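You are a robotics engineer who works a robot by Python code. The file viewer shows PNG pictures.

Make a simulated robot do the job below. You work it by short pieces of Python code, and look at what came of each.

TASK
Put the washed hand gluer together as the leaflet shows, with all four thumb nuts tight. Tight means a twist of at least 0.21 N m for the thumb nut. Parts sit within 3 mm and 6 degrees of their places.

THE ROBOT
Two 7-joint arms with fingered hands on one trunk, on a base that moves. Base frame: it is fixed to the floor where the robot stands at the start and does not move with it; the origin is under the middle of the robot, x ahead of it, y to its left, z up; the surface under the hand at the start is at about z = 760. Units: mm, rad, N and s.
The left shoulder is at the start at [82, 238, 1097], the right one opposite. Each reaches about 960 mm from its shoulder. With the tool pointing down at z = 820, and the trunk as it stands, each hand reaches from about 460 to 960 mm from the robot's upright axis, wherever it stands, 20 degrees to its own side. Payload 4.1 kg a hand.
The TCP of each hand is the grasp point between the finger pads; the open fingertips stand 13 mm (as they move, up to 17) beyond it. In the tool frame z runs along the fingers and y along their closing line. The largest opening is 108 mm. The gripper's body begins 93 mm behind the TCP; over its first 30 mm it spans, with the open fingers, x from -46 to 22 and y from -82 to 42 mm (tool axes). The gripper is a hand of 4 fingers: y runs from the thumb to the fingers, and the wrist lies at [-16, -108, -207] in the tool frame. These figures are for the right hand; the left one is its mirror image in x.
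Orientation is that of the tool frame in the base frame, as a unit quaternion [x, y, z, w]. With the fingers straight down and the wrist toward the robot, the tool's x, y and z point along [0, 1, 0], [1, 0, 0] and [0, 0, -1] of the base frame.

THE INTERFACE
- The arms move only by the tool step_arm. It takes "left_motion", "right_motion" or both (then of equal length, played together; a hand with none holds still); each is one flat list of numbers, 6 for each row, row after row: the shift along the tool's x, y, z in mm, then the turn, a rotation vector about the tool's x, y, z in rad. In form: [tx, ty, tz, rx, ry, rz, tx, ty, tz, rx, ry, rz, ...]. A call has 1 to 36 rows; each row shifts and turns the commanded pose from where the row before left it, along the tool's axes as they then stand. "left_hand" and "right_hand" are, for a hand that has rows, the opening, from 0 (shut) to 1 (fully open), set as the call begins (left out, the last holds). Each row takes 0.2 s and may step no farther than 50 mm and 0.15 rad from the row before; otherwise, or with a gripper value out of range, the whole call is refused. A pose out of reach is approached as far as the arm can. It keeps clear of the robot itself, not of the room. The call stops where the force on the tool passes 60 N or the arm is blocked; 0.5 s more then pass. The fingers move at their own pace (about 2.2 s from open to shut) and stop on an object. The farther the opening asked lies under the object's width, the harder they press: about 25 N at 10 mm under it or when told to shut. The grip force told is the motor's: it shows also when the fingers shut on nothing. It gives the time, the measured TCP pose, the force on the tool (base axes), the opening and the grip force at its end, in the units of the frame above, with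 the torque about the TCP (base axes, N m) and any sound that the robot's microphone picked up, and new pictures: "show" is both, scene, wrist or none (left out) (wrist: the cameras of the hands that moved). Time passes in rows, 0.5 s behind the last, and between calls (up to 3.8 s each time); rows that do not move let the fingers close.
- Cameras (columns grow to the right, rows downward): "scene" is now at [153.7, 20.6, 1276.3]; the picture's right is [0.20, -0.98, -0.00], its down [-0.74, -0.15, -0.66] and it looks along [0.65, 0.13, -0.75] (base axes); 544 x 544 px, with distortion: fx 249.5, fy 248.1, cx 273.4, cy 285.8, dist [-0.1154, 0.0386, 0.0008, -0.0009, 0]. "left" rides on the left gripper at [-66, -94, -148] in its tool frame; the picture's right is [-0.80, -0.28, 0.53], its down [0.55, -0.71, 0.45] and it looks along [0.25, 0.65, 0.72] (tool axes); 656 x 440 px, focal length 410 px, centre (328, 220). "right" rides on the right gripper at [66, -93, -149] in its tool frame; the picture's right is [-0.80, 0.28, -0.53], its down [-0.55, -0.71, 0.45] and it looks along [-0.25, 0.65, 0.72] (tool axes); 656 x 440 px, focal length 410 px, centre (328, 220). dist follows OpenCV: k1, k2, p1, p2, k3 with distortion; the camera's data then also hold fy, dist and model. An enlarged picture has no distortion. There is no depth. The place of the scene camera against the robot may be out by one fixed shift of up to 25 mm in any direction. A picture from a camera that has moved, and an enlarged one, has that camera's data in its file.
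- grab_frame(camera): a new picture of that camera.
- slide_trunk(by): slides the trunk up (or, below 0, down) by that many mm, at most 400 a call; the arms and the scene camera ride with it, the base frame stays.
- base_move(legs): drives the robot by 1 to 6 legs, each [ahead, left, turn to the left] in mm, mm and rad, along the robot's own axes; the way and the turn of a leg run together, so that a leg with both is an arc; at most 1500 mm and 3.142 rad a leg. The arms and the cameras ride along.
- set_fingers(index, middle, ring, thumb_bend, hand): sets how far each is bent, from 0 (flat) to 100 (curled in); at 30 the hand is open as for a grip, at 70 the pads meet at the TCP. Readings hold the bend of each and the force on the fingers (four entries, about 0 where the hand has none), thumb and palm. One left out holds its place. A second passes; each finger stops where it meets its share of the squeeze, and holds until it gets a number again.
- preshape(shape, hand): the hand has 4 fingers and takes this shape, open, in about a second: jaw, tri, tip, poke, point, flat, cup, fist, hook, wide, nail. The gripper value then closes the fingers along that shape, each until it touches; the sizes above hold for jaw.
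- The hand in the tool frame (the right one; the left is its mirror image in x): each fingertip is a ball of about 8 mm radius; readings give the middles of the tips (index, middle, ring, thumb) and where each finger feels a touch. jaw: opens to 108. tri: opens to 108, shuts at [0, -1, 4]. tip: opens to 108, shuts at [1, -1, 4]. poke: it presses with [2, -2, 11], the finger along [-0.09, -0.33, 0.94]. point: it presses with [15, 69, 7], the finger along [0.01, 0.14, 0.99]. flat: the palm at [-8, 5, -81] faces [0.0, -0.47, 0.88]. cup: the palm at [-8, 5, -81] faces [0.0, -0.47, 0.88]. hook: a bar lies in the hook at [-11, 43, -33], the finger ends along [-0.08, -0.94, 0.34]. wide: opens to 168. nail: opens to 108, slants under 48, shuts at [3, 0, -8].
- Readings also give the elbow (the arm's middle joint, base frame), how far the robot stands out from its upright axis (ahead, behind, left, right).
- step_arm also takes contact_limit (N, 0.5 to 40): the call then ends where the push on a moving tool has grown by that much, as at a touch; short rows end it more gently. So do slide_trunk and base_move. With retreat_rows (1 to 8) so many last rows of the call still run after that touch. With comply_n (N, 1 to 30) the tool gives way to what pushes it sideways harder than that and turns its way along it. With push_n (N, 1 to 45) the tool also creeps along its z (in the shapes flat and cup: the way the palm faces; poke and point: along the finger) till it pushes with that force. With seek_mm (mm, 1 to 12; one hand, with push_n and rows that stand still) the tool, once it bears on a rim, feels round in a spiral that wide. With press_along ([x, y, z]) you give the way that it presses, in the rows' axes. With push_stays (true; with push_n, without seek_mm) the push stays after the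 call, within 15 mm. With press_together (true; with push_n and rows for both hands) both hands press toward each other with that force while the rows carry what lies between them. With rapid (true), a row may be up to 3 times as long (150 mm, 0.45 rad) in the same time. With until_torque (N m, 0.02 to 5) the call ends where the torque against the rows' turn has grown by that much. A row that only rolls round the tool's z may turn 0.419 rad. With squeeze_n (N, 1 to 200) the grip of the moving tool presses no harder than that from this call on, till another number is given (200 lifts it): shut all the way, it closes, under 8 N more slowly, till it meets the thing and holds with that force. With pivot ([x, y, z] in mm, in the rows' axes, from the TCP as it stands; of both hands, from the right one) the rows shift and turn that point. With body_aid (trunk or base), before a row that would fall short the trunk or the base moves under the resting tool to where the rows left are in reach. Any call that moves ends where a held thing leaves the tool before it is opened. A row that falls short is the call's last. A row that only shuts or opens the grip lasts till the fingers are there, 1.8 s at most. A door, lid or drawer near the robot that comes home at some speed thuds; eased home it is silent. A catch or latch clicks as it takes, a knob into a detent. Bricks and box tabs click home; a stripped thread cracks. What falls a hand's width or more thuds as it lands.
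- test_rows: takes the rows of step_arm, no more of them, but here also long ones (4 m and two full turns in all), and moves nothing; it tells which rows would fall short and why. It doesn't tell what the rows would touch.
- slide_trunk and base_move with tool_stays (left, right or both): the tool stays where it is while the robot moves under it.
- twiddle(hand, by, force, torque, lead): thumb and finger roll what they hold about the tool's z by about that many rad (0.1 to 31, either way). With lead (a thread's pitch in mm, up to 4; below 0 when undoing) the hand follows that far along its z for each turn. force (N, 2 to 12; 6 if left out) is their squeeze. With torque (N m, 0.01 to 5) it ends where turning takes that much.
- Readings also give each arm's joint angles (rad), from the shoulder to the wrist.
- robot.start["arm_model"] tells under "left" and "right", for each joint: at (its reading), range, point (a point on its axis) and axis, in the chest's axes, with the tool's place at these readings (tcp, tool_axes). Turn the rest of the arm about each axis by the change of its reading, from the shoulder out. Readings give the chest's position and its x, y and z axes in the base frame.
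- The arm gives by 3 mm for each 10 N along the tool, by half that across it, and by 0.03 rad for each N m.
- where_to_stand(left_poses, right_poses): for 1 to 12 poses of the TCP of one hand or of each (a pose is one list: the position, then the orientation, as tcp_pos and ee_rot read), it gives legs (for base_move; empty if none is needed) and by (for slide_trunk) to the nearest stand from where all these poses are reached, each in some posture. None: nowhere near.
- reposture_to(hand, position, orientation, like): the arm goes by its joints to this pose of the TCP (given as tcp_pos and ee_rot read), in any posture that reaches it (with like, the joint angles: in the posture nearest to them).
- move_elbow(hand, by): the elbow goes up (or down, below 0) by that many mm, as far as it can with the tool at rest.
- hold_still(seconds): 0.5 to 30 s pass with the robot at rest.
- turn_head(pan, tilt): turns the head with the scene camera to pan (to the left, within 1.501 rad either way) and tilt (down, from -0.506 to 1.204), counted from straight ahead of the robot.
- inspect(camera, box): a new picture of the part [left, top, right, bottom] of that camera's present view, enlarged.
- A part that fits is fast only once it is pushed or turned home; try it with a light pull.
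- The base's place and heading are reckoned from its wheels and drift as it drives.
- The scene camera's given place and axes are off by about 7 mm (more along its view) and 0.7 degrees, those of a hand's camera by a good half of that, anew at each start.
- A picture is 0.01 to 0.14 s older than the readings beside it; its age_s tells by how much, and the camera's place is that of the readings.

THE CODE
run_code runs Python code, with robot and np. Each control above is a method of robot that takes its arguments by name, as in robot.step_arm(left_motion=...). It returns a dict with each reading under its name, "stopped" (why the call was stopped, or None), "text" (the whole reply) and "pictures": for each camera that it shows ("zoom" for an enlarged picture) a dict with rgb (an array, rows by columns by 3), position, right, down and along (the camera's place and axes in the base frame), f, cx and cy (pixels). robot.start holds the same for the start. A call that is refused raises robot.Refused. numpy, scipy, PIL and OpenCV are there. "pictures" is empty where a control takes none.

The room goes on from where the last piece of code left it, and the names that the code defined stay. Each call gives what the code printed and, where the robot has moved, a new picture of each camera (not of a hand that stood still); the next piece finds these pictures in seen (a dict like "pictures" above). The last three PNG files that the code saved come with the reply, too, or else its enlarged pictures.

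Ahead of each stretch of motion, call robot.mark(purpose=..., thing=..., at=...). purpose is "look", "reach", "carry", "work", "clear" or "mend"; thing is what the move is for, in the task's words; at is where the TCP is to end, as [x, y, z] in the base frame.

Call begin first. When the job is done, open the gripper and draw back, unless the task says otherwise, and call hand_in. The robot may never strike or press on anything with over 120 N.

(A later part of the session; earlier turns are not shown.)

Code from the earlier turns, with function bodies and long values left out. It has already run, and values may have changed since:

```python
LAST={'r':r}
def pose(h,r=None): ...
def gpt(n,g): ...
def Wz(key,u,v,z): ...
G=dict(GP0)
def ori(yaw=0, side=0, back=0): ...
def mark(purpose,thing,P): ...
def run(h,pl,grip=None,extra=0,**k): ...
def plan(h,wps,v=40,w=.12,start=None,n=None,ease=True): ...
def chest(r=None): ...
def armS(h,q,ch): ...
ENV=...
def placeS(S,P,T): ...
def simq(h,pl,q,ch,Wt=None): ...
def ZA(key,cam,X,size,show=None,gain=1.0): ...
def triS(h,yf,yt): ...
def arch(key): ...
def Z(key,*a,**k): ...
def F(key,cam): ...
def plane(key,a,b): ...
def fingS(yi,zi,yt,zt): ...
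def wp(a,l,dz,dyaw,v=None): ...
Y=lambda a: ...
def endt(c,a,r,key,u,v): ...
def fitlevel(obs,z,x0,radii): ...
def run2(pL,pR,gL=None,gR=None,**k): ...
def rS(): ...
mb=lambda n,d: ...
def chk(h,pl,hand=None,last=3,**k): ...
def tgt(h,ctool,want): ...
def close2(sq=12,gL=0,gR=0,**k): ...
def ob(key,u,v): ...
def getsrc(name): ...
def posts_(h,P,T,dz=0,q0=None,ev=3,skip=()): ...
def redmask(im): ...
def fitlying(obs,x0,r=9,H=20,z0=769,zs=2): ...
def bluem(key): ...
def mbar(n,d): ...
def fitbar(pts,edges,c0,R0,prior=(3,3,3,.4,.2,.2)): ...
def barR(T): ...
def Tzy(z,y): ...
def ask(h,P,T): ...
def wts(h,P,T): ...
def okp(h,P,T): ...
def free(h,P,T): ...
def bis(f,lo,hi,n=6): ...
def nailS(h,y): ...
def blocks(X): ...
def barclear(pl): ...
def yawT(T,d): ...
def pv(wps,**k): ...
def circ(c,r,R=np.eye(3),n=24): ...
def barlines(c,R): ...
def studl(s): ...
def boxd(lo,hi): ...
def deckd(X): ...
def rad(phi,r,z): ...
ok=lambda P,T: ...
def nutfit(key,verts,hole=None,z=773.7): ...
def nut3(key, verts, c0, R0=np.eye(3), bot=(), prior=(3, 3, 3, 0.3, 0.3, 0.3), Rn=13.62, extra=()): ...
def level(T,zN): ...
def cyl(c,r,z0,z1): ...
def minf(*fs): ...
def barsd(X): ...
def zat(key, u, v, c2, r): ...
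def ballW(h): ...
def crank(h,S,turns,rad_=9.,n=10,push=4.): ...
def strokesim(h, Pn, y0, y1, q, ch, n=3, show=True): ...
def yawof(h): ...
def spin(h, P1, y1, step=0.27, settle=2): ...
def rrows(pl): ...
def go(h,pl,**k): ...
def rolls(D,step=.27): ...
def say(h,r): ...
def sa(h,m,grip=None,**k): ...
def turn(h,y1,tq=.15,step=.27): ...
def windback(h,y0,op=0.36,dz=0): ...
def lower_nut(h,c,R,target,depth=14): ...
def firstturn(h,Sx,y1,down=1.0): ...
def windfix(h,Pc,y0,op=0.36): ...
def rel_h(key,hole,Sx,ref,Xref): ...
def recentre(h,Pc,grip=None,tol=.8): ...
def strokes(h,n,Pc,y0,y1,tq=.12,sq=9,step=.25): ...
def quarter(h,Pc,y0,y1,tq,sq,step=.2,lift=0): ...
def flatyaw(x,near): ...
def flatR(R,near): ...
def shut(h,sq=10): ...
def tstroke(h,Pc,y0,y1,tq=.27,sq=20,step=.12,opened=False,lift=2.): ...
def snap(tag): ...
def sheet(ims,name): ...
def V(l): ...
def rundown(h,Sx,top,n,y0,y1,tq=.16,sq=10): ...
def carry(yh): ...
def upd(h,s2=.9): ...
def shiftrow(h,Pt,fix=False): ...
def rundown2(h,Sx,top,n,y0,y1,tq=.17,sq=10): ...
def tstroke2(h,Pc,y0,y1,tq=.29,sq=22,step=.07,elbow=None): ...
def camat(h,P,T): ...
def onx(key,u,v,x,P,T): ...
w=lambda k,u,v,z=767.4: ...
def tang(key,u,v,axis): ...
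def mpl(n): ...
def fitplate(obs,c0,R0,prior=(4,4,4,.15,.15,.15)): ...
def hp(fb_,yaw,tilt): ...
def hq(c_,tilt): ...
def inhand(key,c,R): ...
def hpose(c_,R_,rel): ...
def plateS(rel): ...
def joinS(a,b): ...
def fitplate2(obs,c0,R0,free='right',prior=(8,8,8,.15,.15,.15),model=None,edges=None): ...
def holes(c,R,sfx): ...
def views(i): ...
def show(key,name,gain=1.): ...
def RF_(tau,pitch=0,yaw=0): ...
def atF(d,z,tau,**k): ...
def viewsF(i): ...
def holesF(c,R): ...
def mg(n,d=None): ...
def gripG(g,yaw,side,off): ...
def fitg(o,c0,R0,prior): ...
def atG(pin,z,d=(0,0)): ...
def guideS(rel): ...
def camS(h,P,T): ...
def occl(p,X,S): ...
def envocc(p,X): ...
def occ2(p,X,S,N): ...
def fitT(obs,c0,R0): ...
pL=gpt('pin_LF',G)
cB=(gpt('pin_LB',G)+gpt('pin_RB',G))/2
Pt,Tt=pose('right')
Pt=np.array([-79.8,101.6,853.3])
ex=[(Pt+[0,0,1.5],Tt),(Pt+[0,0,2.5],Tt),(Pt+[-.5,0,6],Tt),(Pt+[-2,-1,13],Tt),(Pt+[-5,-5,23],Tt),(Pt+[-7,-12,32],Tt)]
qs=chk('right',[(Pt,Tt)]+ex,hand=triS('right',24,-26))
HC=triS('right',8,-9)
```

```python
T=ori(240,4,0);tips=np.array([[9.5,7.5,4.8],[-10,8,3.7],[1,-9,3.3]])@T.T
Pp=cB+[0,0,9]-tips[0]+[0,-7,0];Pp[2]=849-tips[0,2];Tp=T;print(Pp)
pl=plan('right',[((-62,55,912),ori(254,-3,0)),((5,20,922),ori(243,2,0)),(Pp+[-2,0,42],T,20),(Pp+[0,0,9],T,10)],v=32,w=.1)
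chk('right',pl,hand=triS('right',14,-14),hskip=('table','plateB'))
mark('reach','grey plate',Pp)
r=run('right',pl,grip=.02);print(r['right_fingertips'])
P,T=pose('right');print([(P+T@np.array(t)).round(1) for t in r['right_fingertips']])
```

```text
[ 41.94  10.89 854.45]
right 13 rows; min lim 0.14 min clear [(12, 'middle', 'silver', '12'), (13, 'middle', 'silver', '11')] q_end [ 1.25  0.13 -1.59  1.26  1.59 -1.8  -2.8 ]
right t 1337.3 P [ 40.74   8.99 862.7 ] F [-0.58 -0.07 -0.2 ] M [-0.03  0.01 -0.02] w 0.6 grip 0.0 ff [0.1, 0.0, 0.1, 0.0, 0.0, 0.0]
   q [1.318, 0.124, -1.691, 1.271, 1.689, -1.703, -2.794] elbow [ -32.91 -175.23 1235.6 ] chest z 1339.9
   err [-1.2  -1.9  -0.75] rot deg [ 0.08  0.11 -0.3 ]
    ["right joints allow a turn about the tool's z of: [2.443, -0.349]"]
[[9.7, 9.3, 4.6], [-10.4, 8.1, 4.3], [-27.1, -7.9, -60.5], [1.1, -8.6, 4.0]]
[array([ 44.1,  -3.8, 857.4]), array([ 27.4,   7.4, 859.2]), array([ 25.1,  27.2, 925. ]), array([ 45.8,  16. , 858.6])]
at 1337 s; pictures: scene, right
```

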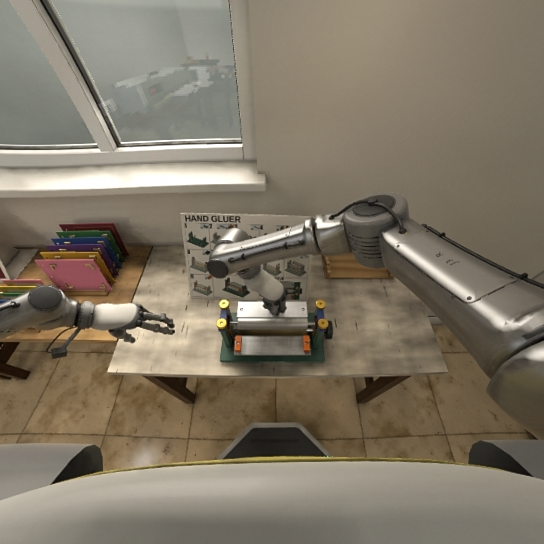

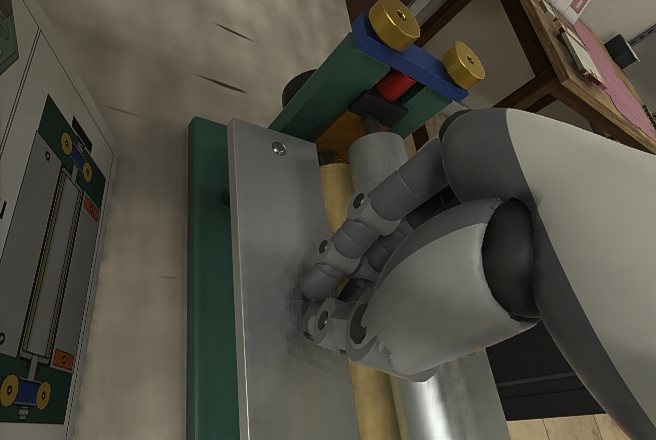

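```python
P,T=pose('right')
pl=[(P,T)]+[(P+[1.8,0,-z],T) for z in(3,6,8,9.6,11,12.3,13.5,14.5)]
mark('work','grey plate',P+[1.8,0,-10])
r=run('right',pl,contact_limit=14.);print(r['right_fingertips'])
ZA('gk1','scene',cB+[-20,0,0],100,'a.png')
Z('gk2','right',[180,100,480,380],'b.png',gain=1.2)
```

```text
STOPPED: stopped in row 8 (right hand): the force on the tool changed by as much as was asked; the commanded pose now lies on the row's line, as far along as the tool got
right t 1339.5 P [ 43.46  10.17 853.3 ] F [-0.31  0.03 -1.1 ] M [-0.   -0.01 -0.02] w 3.0 grip 7.3 ff [0.0, 0.0, 0.1, 0.0, 0.0, 0.1]
   q [1.306, 0.106, -1.696, 1.232, 1.676, -1.702, -2.81] elbow [ -35.25 -172.41 1227.9 ] chest z 1339.8
   err [0.93 1.18 5.1 ] rot deg [-0.31 -0.1   0.01]
    ["right joints allow a turn about the tool's z of: [2.443, -0.349]", "stopped in row 8 (right hand): the force on the tool changed by as much as was asked; the commanded pose now lies on the row's line, as far along as the tool got"]
[[10.1, 7.0, 2.3], [-8.3, 5.0, 3.4], [-26.7, -8.5, -65.6], [1.0, -4.3, 0.7]]
at 1339 s; pictures: scene, right, a.png, b.png
```

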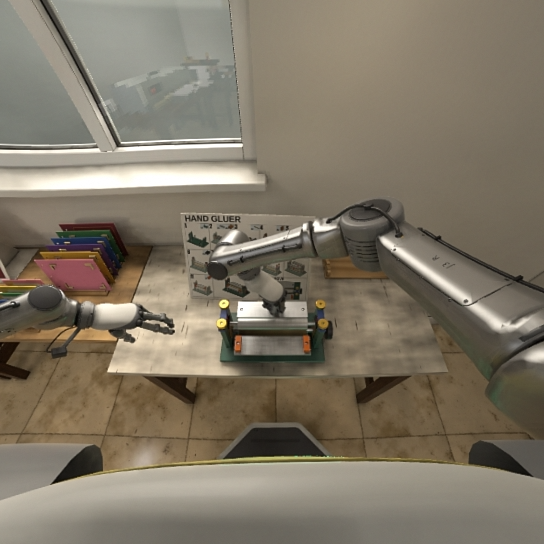

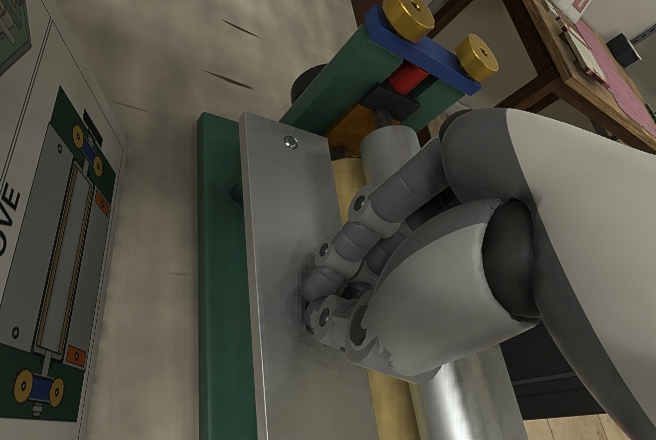

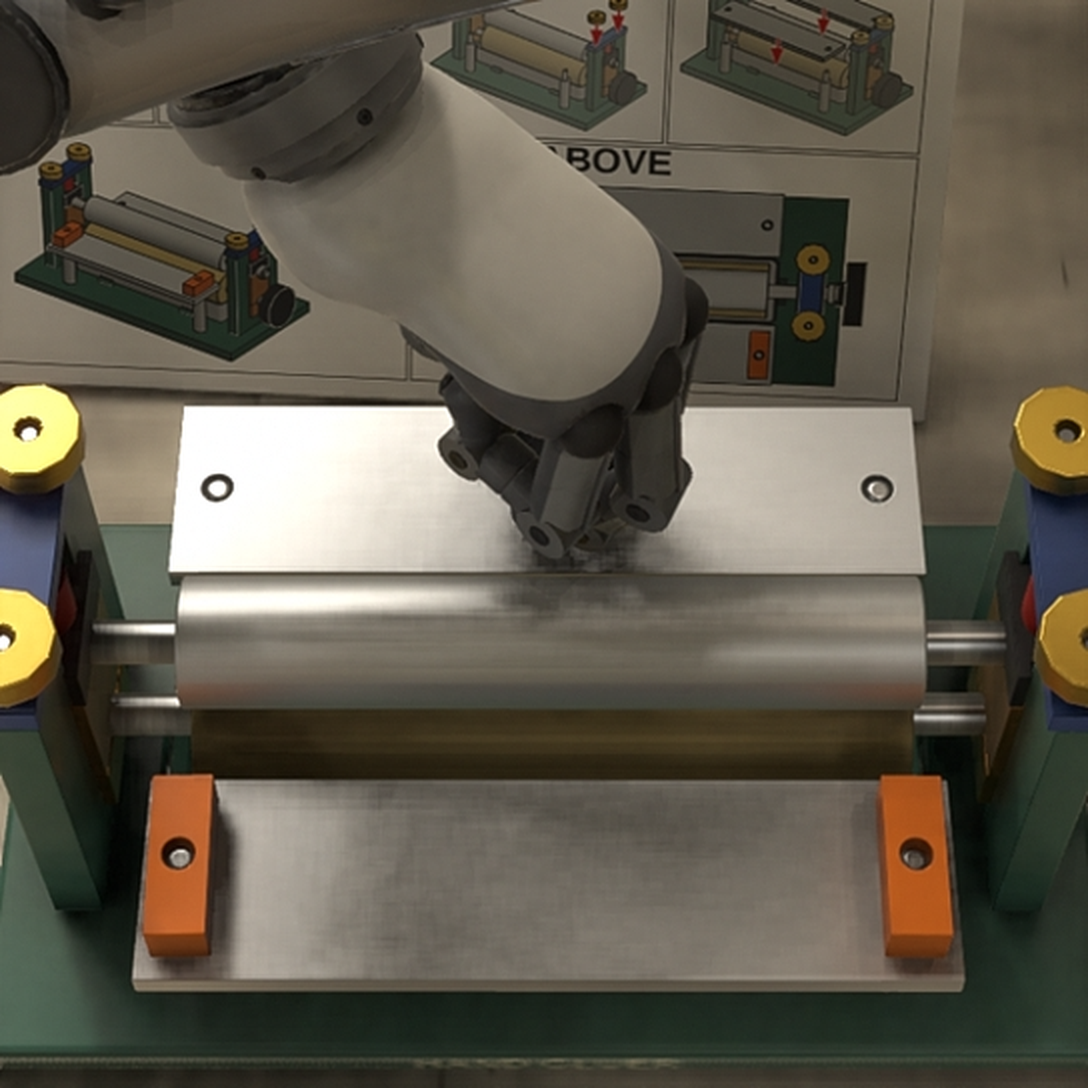

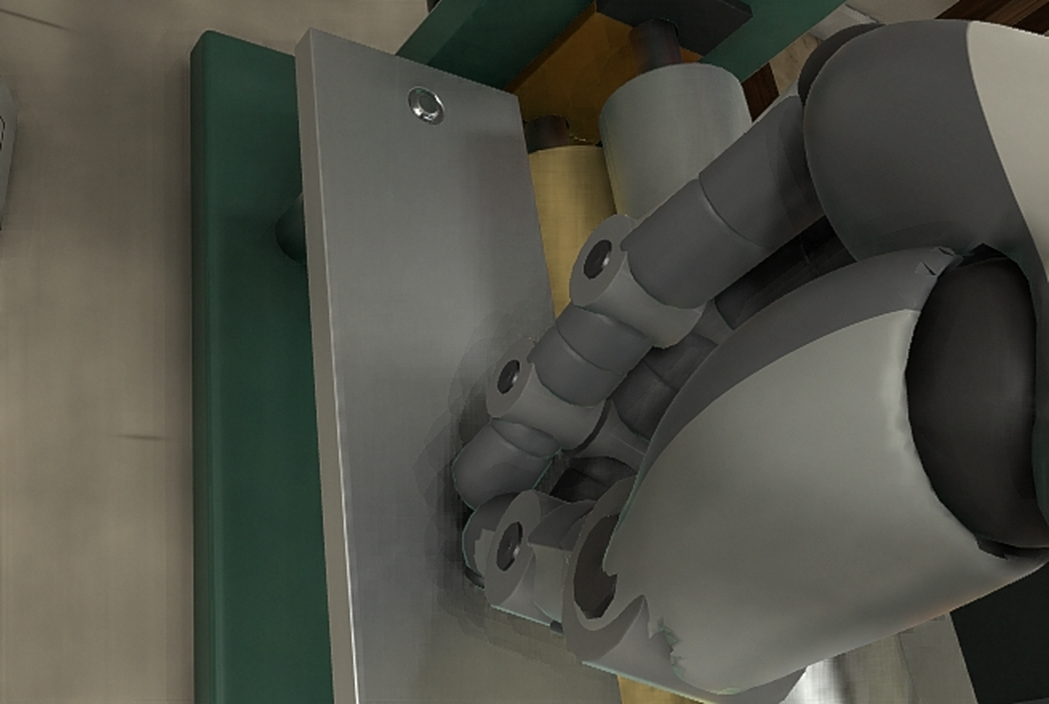

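```python
P,T=pose('right')
pl=plan('right',[(P+[2,0,45],T,24),((20,-40,965),ori(228,2,0)),((-30,-190,985),ori(195,0,0)),((-50,-320,965),ori(160,0,0))],v=42,w=.13)
q=None
for i,(a_,b_) in enumerate(((0,3),(3,6),(6,len(pl)))):
    w_=(20,35,61)[i];Q=chk('right',pl[a_:b_+1],hand=triS('right',w_,-w_),hskip=('table','plateB'),q=q);q=Q[-1]
ok=True
print(len(pl))
```

```text
right 4 rows; min lim 0.19 min clear [(8, 'middle', 'silver', '0'), (12, 'middle', 'silver', '1')] q_end [ 1.38  0.17 -1.64  1.35  1.74 -1.75 -2.74]
right 4 rows; min lim 0.25 min clear [(27, 'middle', 'silver', '0'), (47, 'index', 'nuts', '3')] q_end [ 1.42  0.45 -1.57  1.71  1.89 -1.72 -2.39]
right 11 rows; min lim 0.29 min clear [(39, 'index', 'nuts', '0'), (43, 'index', 'nuts', '1')] q_end [ 1.2   1.24 -1.56  2.    2.06 -1.33 -1.98]
17
at 1339 s; pictures: none, as the robot has not moved
```

```python
mark('clear','hand gluer',pl[-1][0])
r=run('right',pl,grip=1.)
ZA('fin1','scene',np.array([-12,0,850.]),135,'a.png')
ZA('fin2','left',np.array([-20,60,850.]),250,'b.png',gain=1.5)
Z('fin3','scene',[0,190,460,400],'c.png')
```

```text
right t 1343.1 P [ -50.05 -320.91  961.4 ] F [-0.13 -0.05 -0.1 ] M [ 0.01 -0.04  0.  ] w 103.3 grip 0.2 ff [0.0, 0.0, 0.0, 0.0, 0.1, 0.0]
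   q [1.199, 1.236, -1.566, 1.998, 2.058, -1.328, -1.99] elbow [-158.18 -543.31 1350.3 ] chest z 1338.8
   err [-0.05 -0.91 -3.6 ] rot deg [0.53 0.22 0.45]
    ["right joints allow a turn about the tool's z of: [1.396, -2.269]"]
at 1343 s; pictures: scene, right, a.png, b.png, c.png
```

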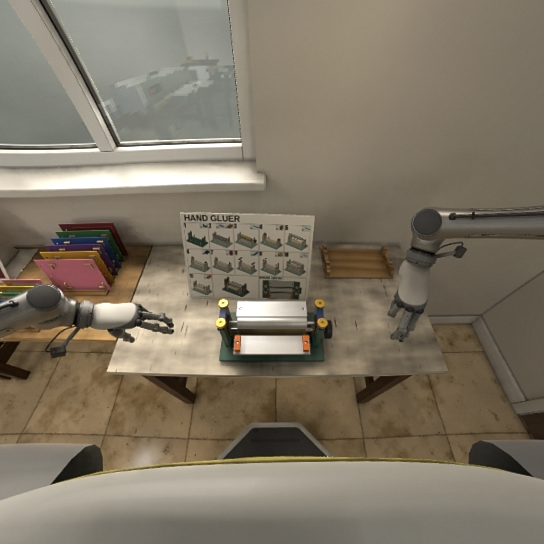

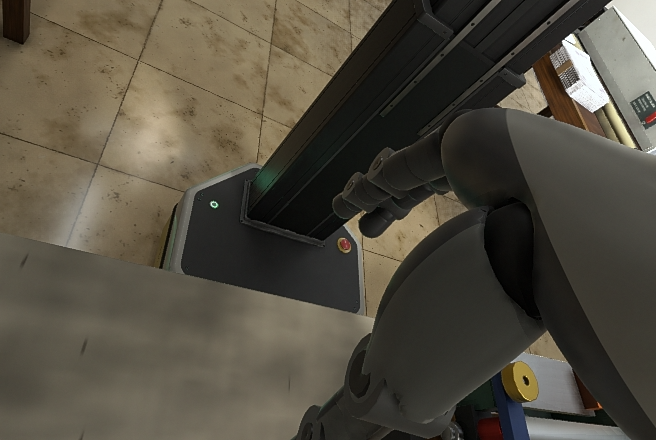

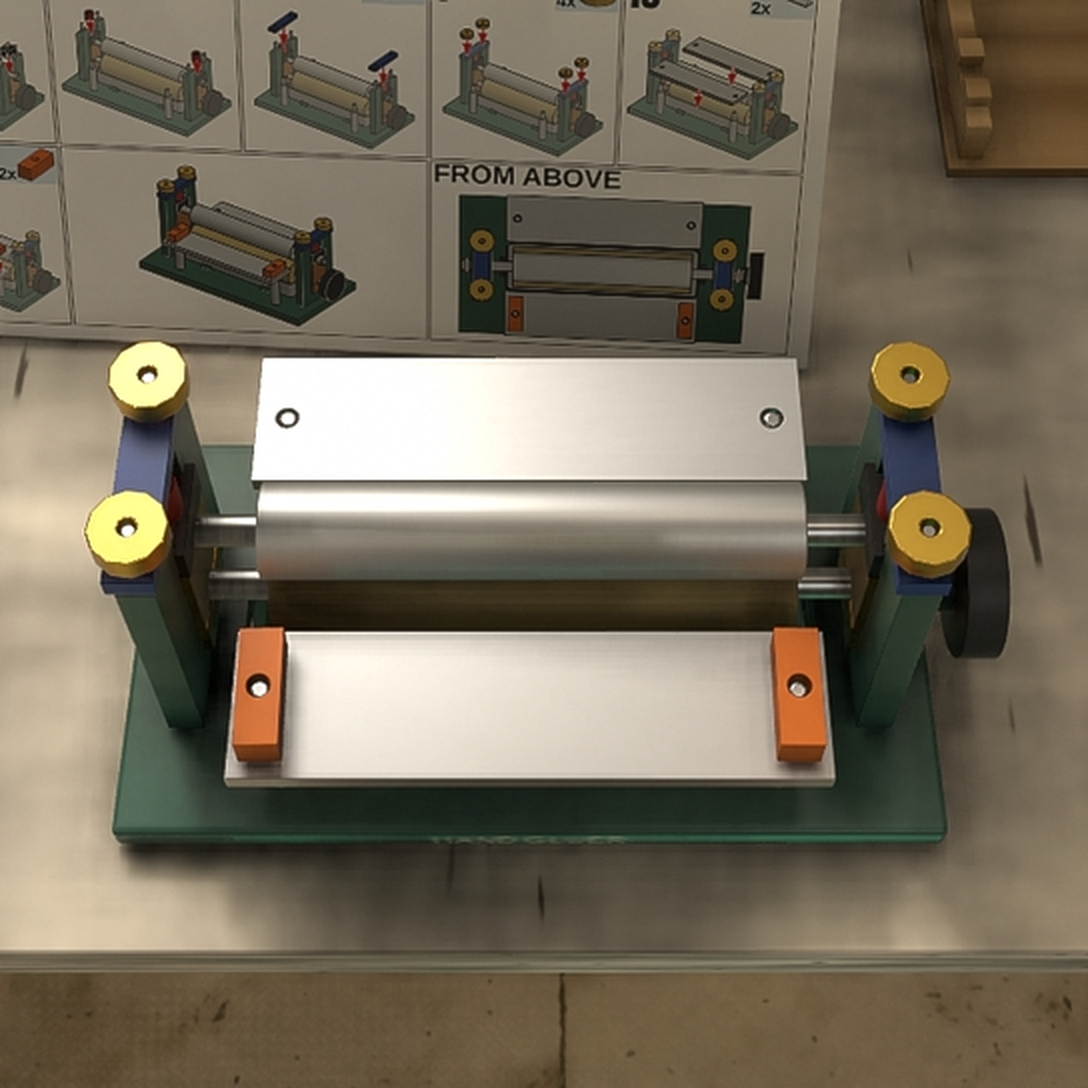

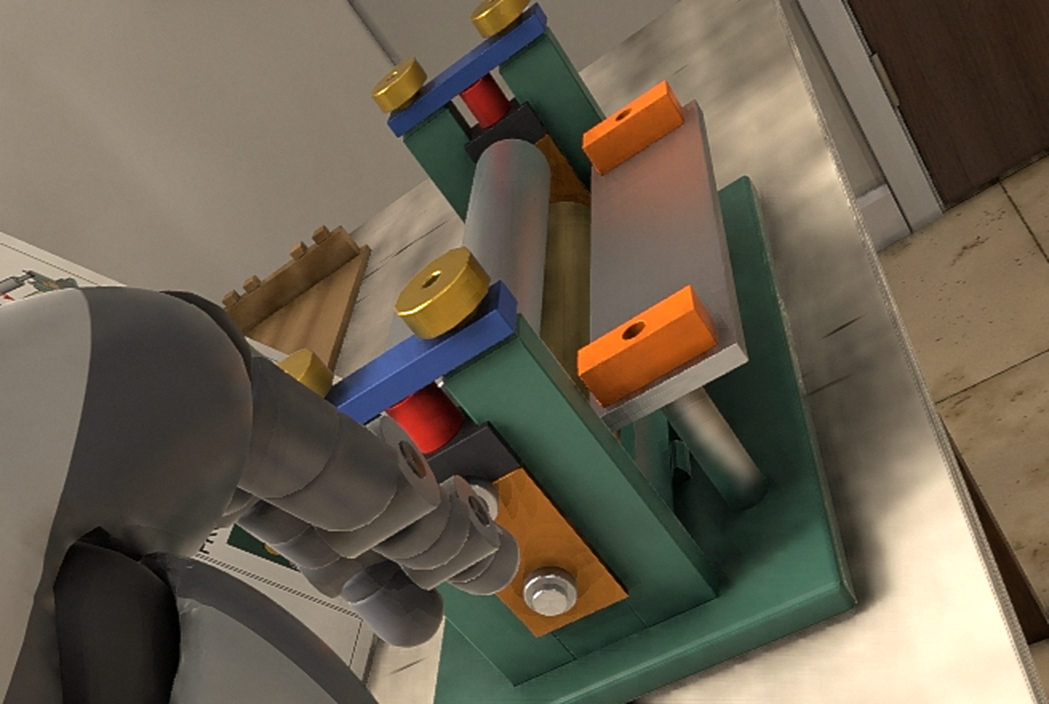

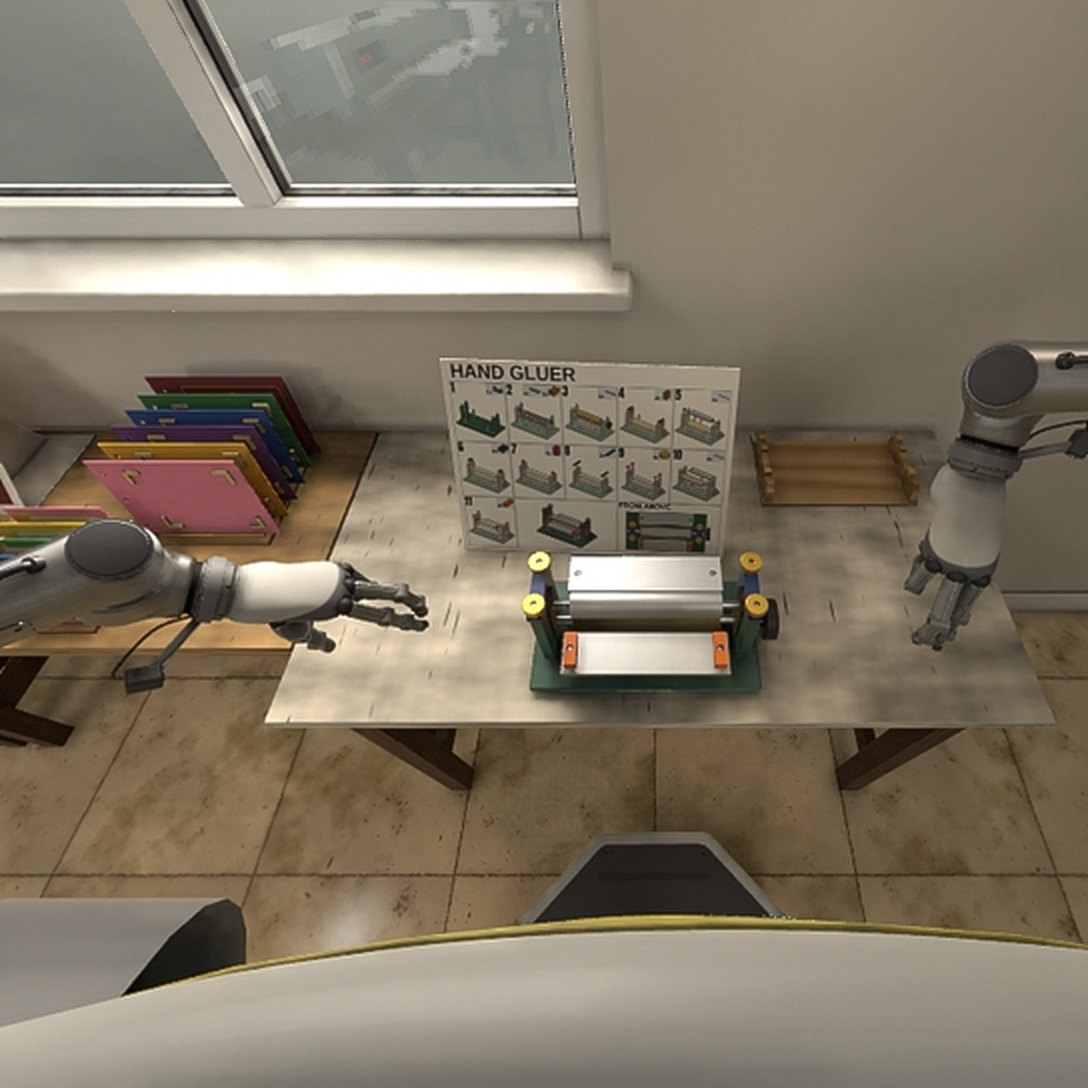

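```python
ZA('fin4','scene',np.array([-20,120,870.]),62,'a.png')
ZA('fin5','scene',np.array([-20,-110,870.]),62,'b.png')
ZA('fin6','left',np.array([-20,20,900.]),130,'c.png',gain=1.7)
```

```text
at 1343 s; pictures: a.png, b.png, c.png
```

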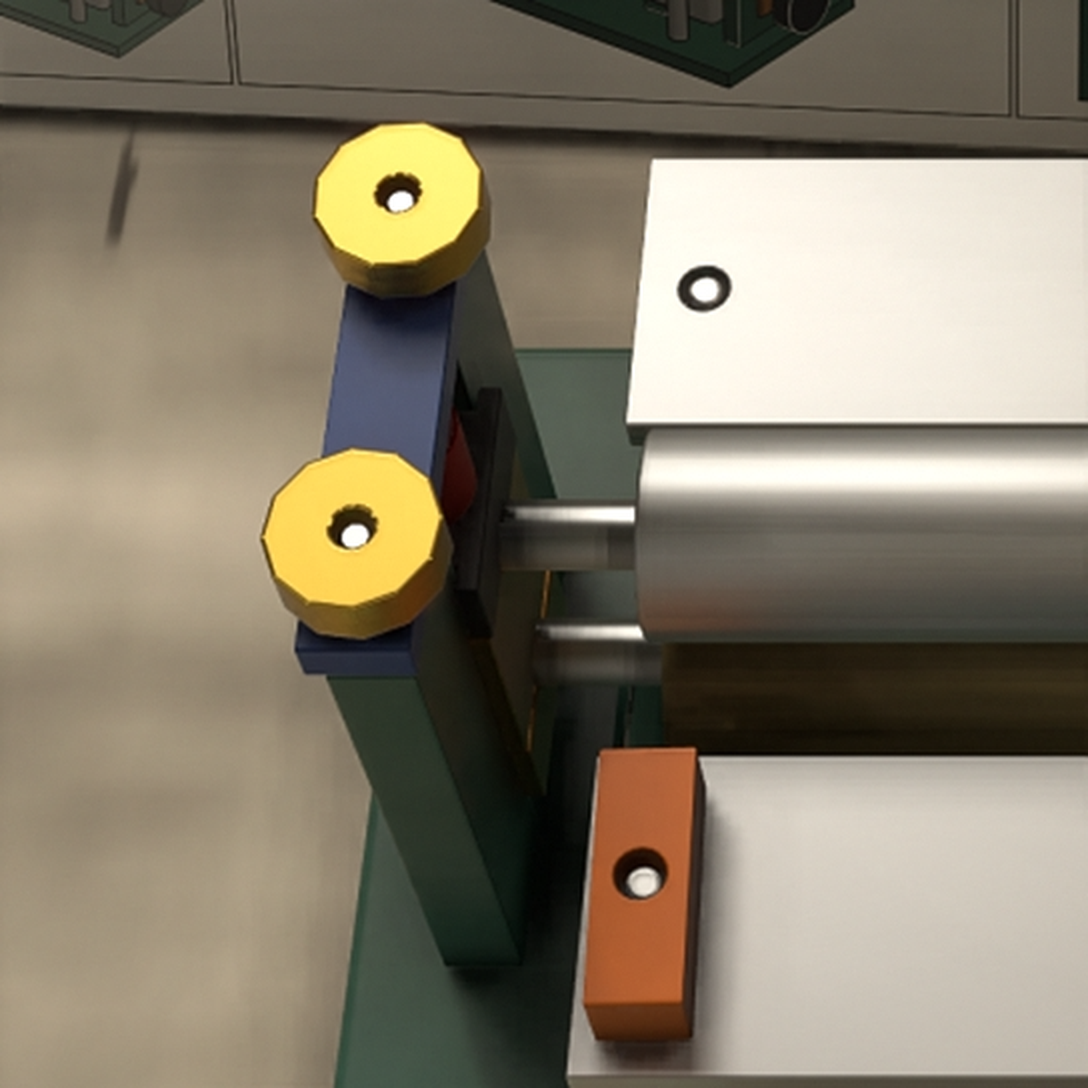

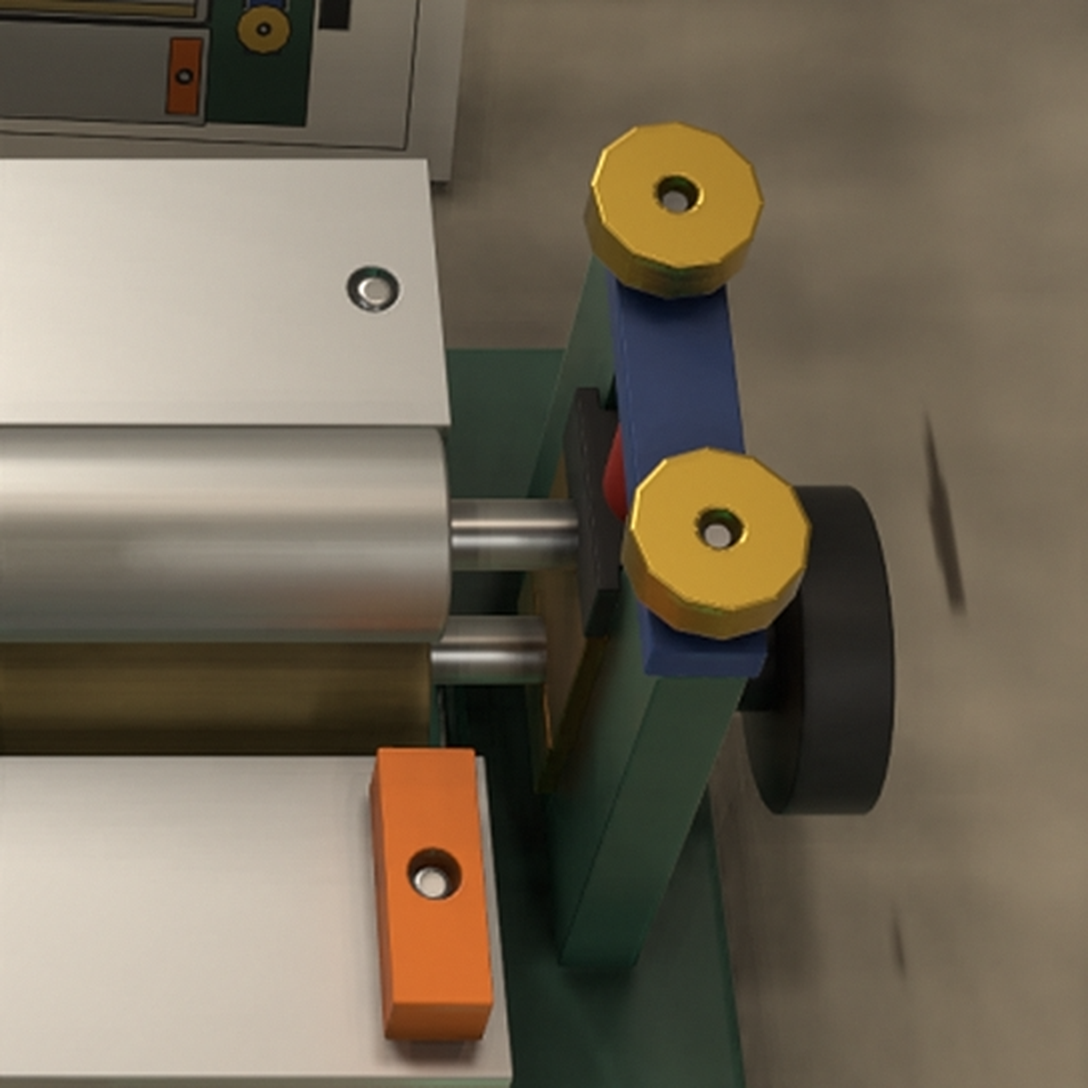

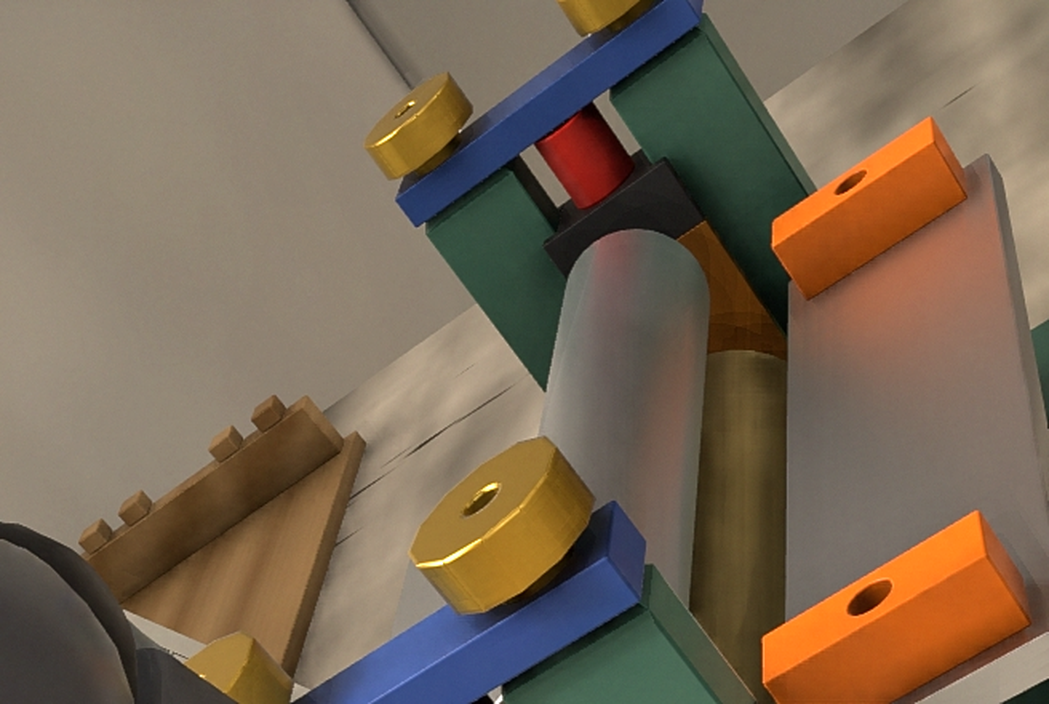

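```python
for k,cs,hh,pp in(('fin4',[(600,748),(697,747),(585,1003),(685,1003)],(640,873),(644,882)),('fin5',[(377,748),(474,748),(393,1003),(493,1003)],(435,873),(431,882))):
    X=[Wz(k,*u,856.2) for u in cs];d=(X[0]+X[1]-X[2]-X[3])/2
    print(k,'yaw vs gluer',round(np.degrees(np.arctan2(d[1],d[0])-G['gyaw']),2),'len',np.linalg.norm(d).round(1),'hole-pin',(Wz(k,*hh,856.2)-Wz(k,*pp,852.2)).round(1))
print(LAST['r']['left_width'],LAST['r']['right_width'])
```

```text
fin4 yaw vs gluer 1.98 len 43.7 hole-pin [-0.1  0.2  4. ]
fin5 yaw vs gluer -0.63 len 43.6 hole-pin [-0.1 -0.2  4. ]
104.4 103.3
at 1343 s; pictures: none, as the robot has not moved
```

Request:
hand_in()

```text
Handed in.
```

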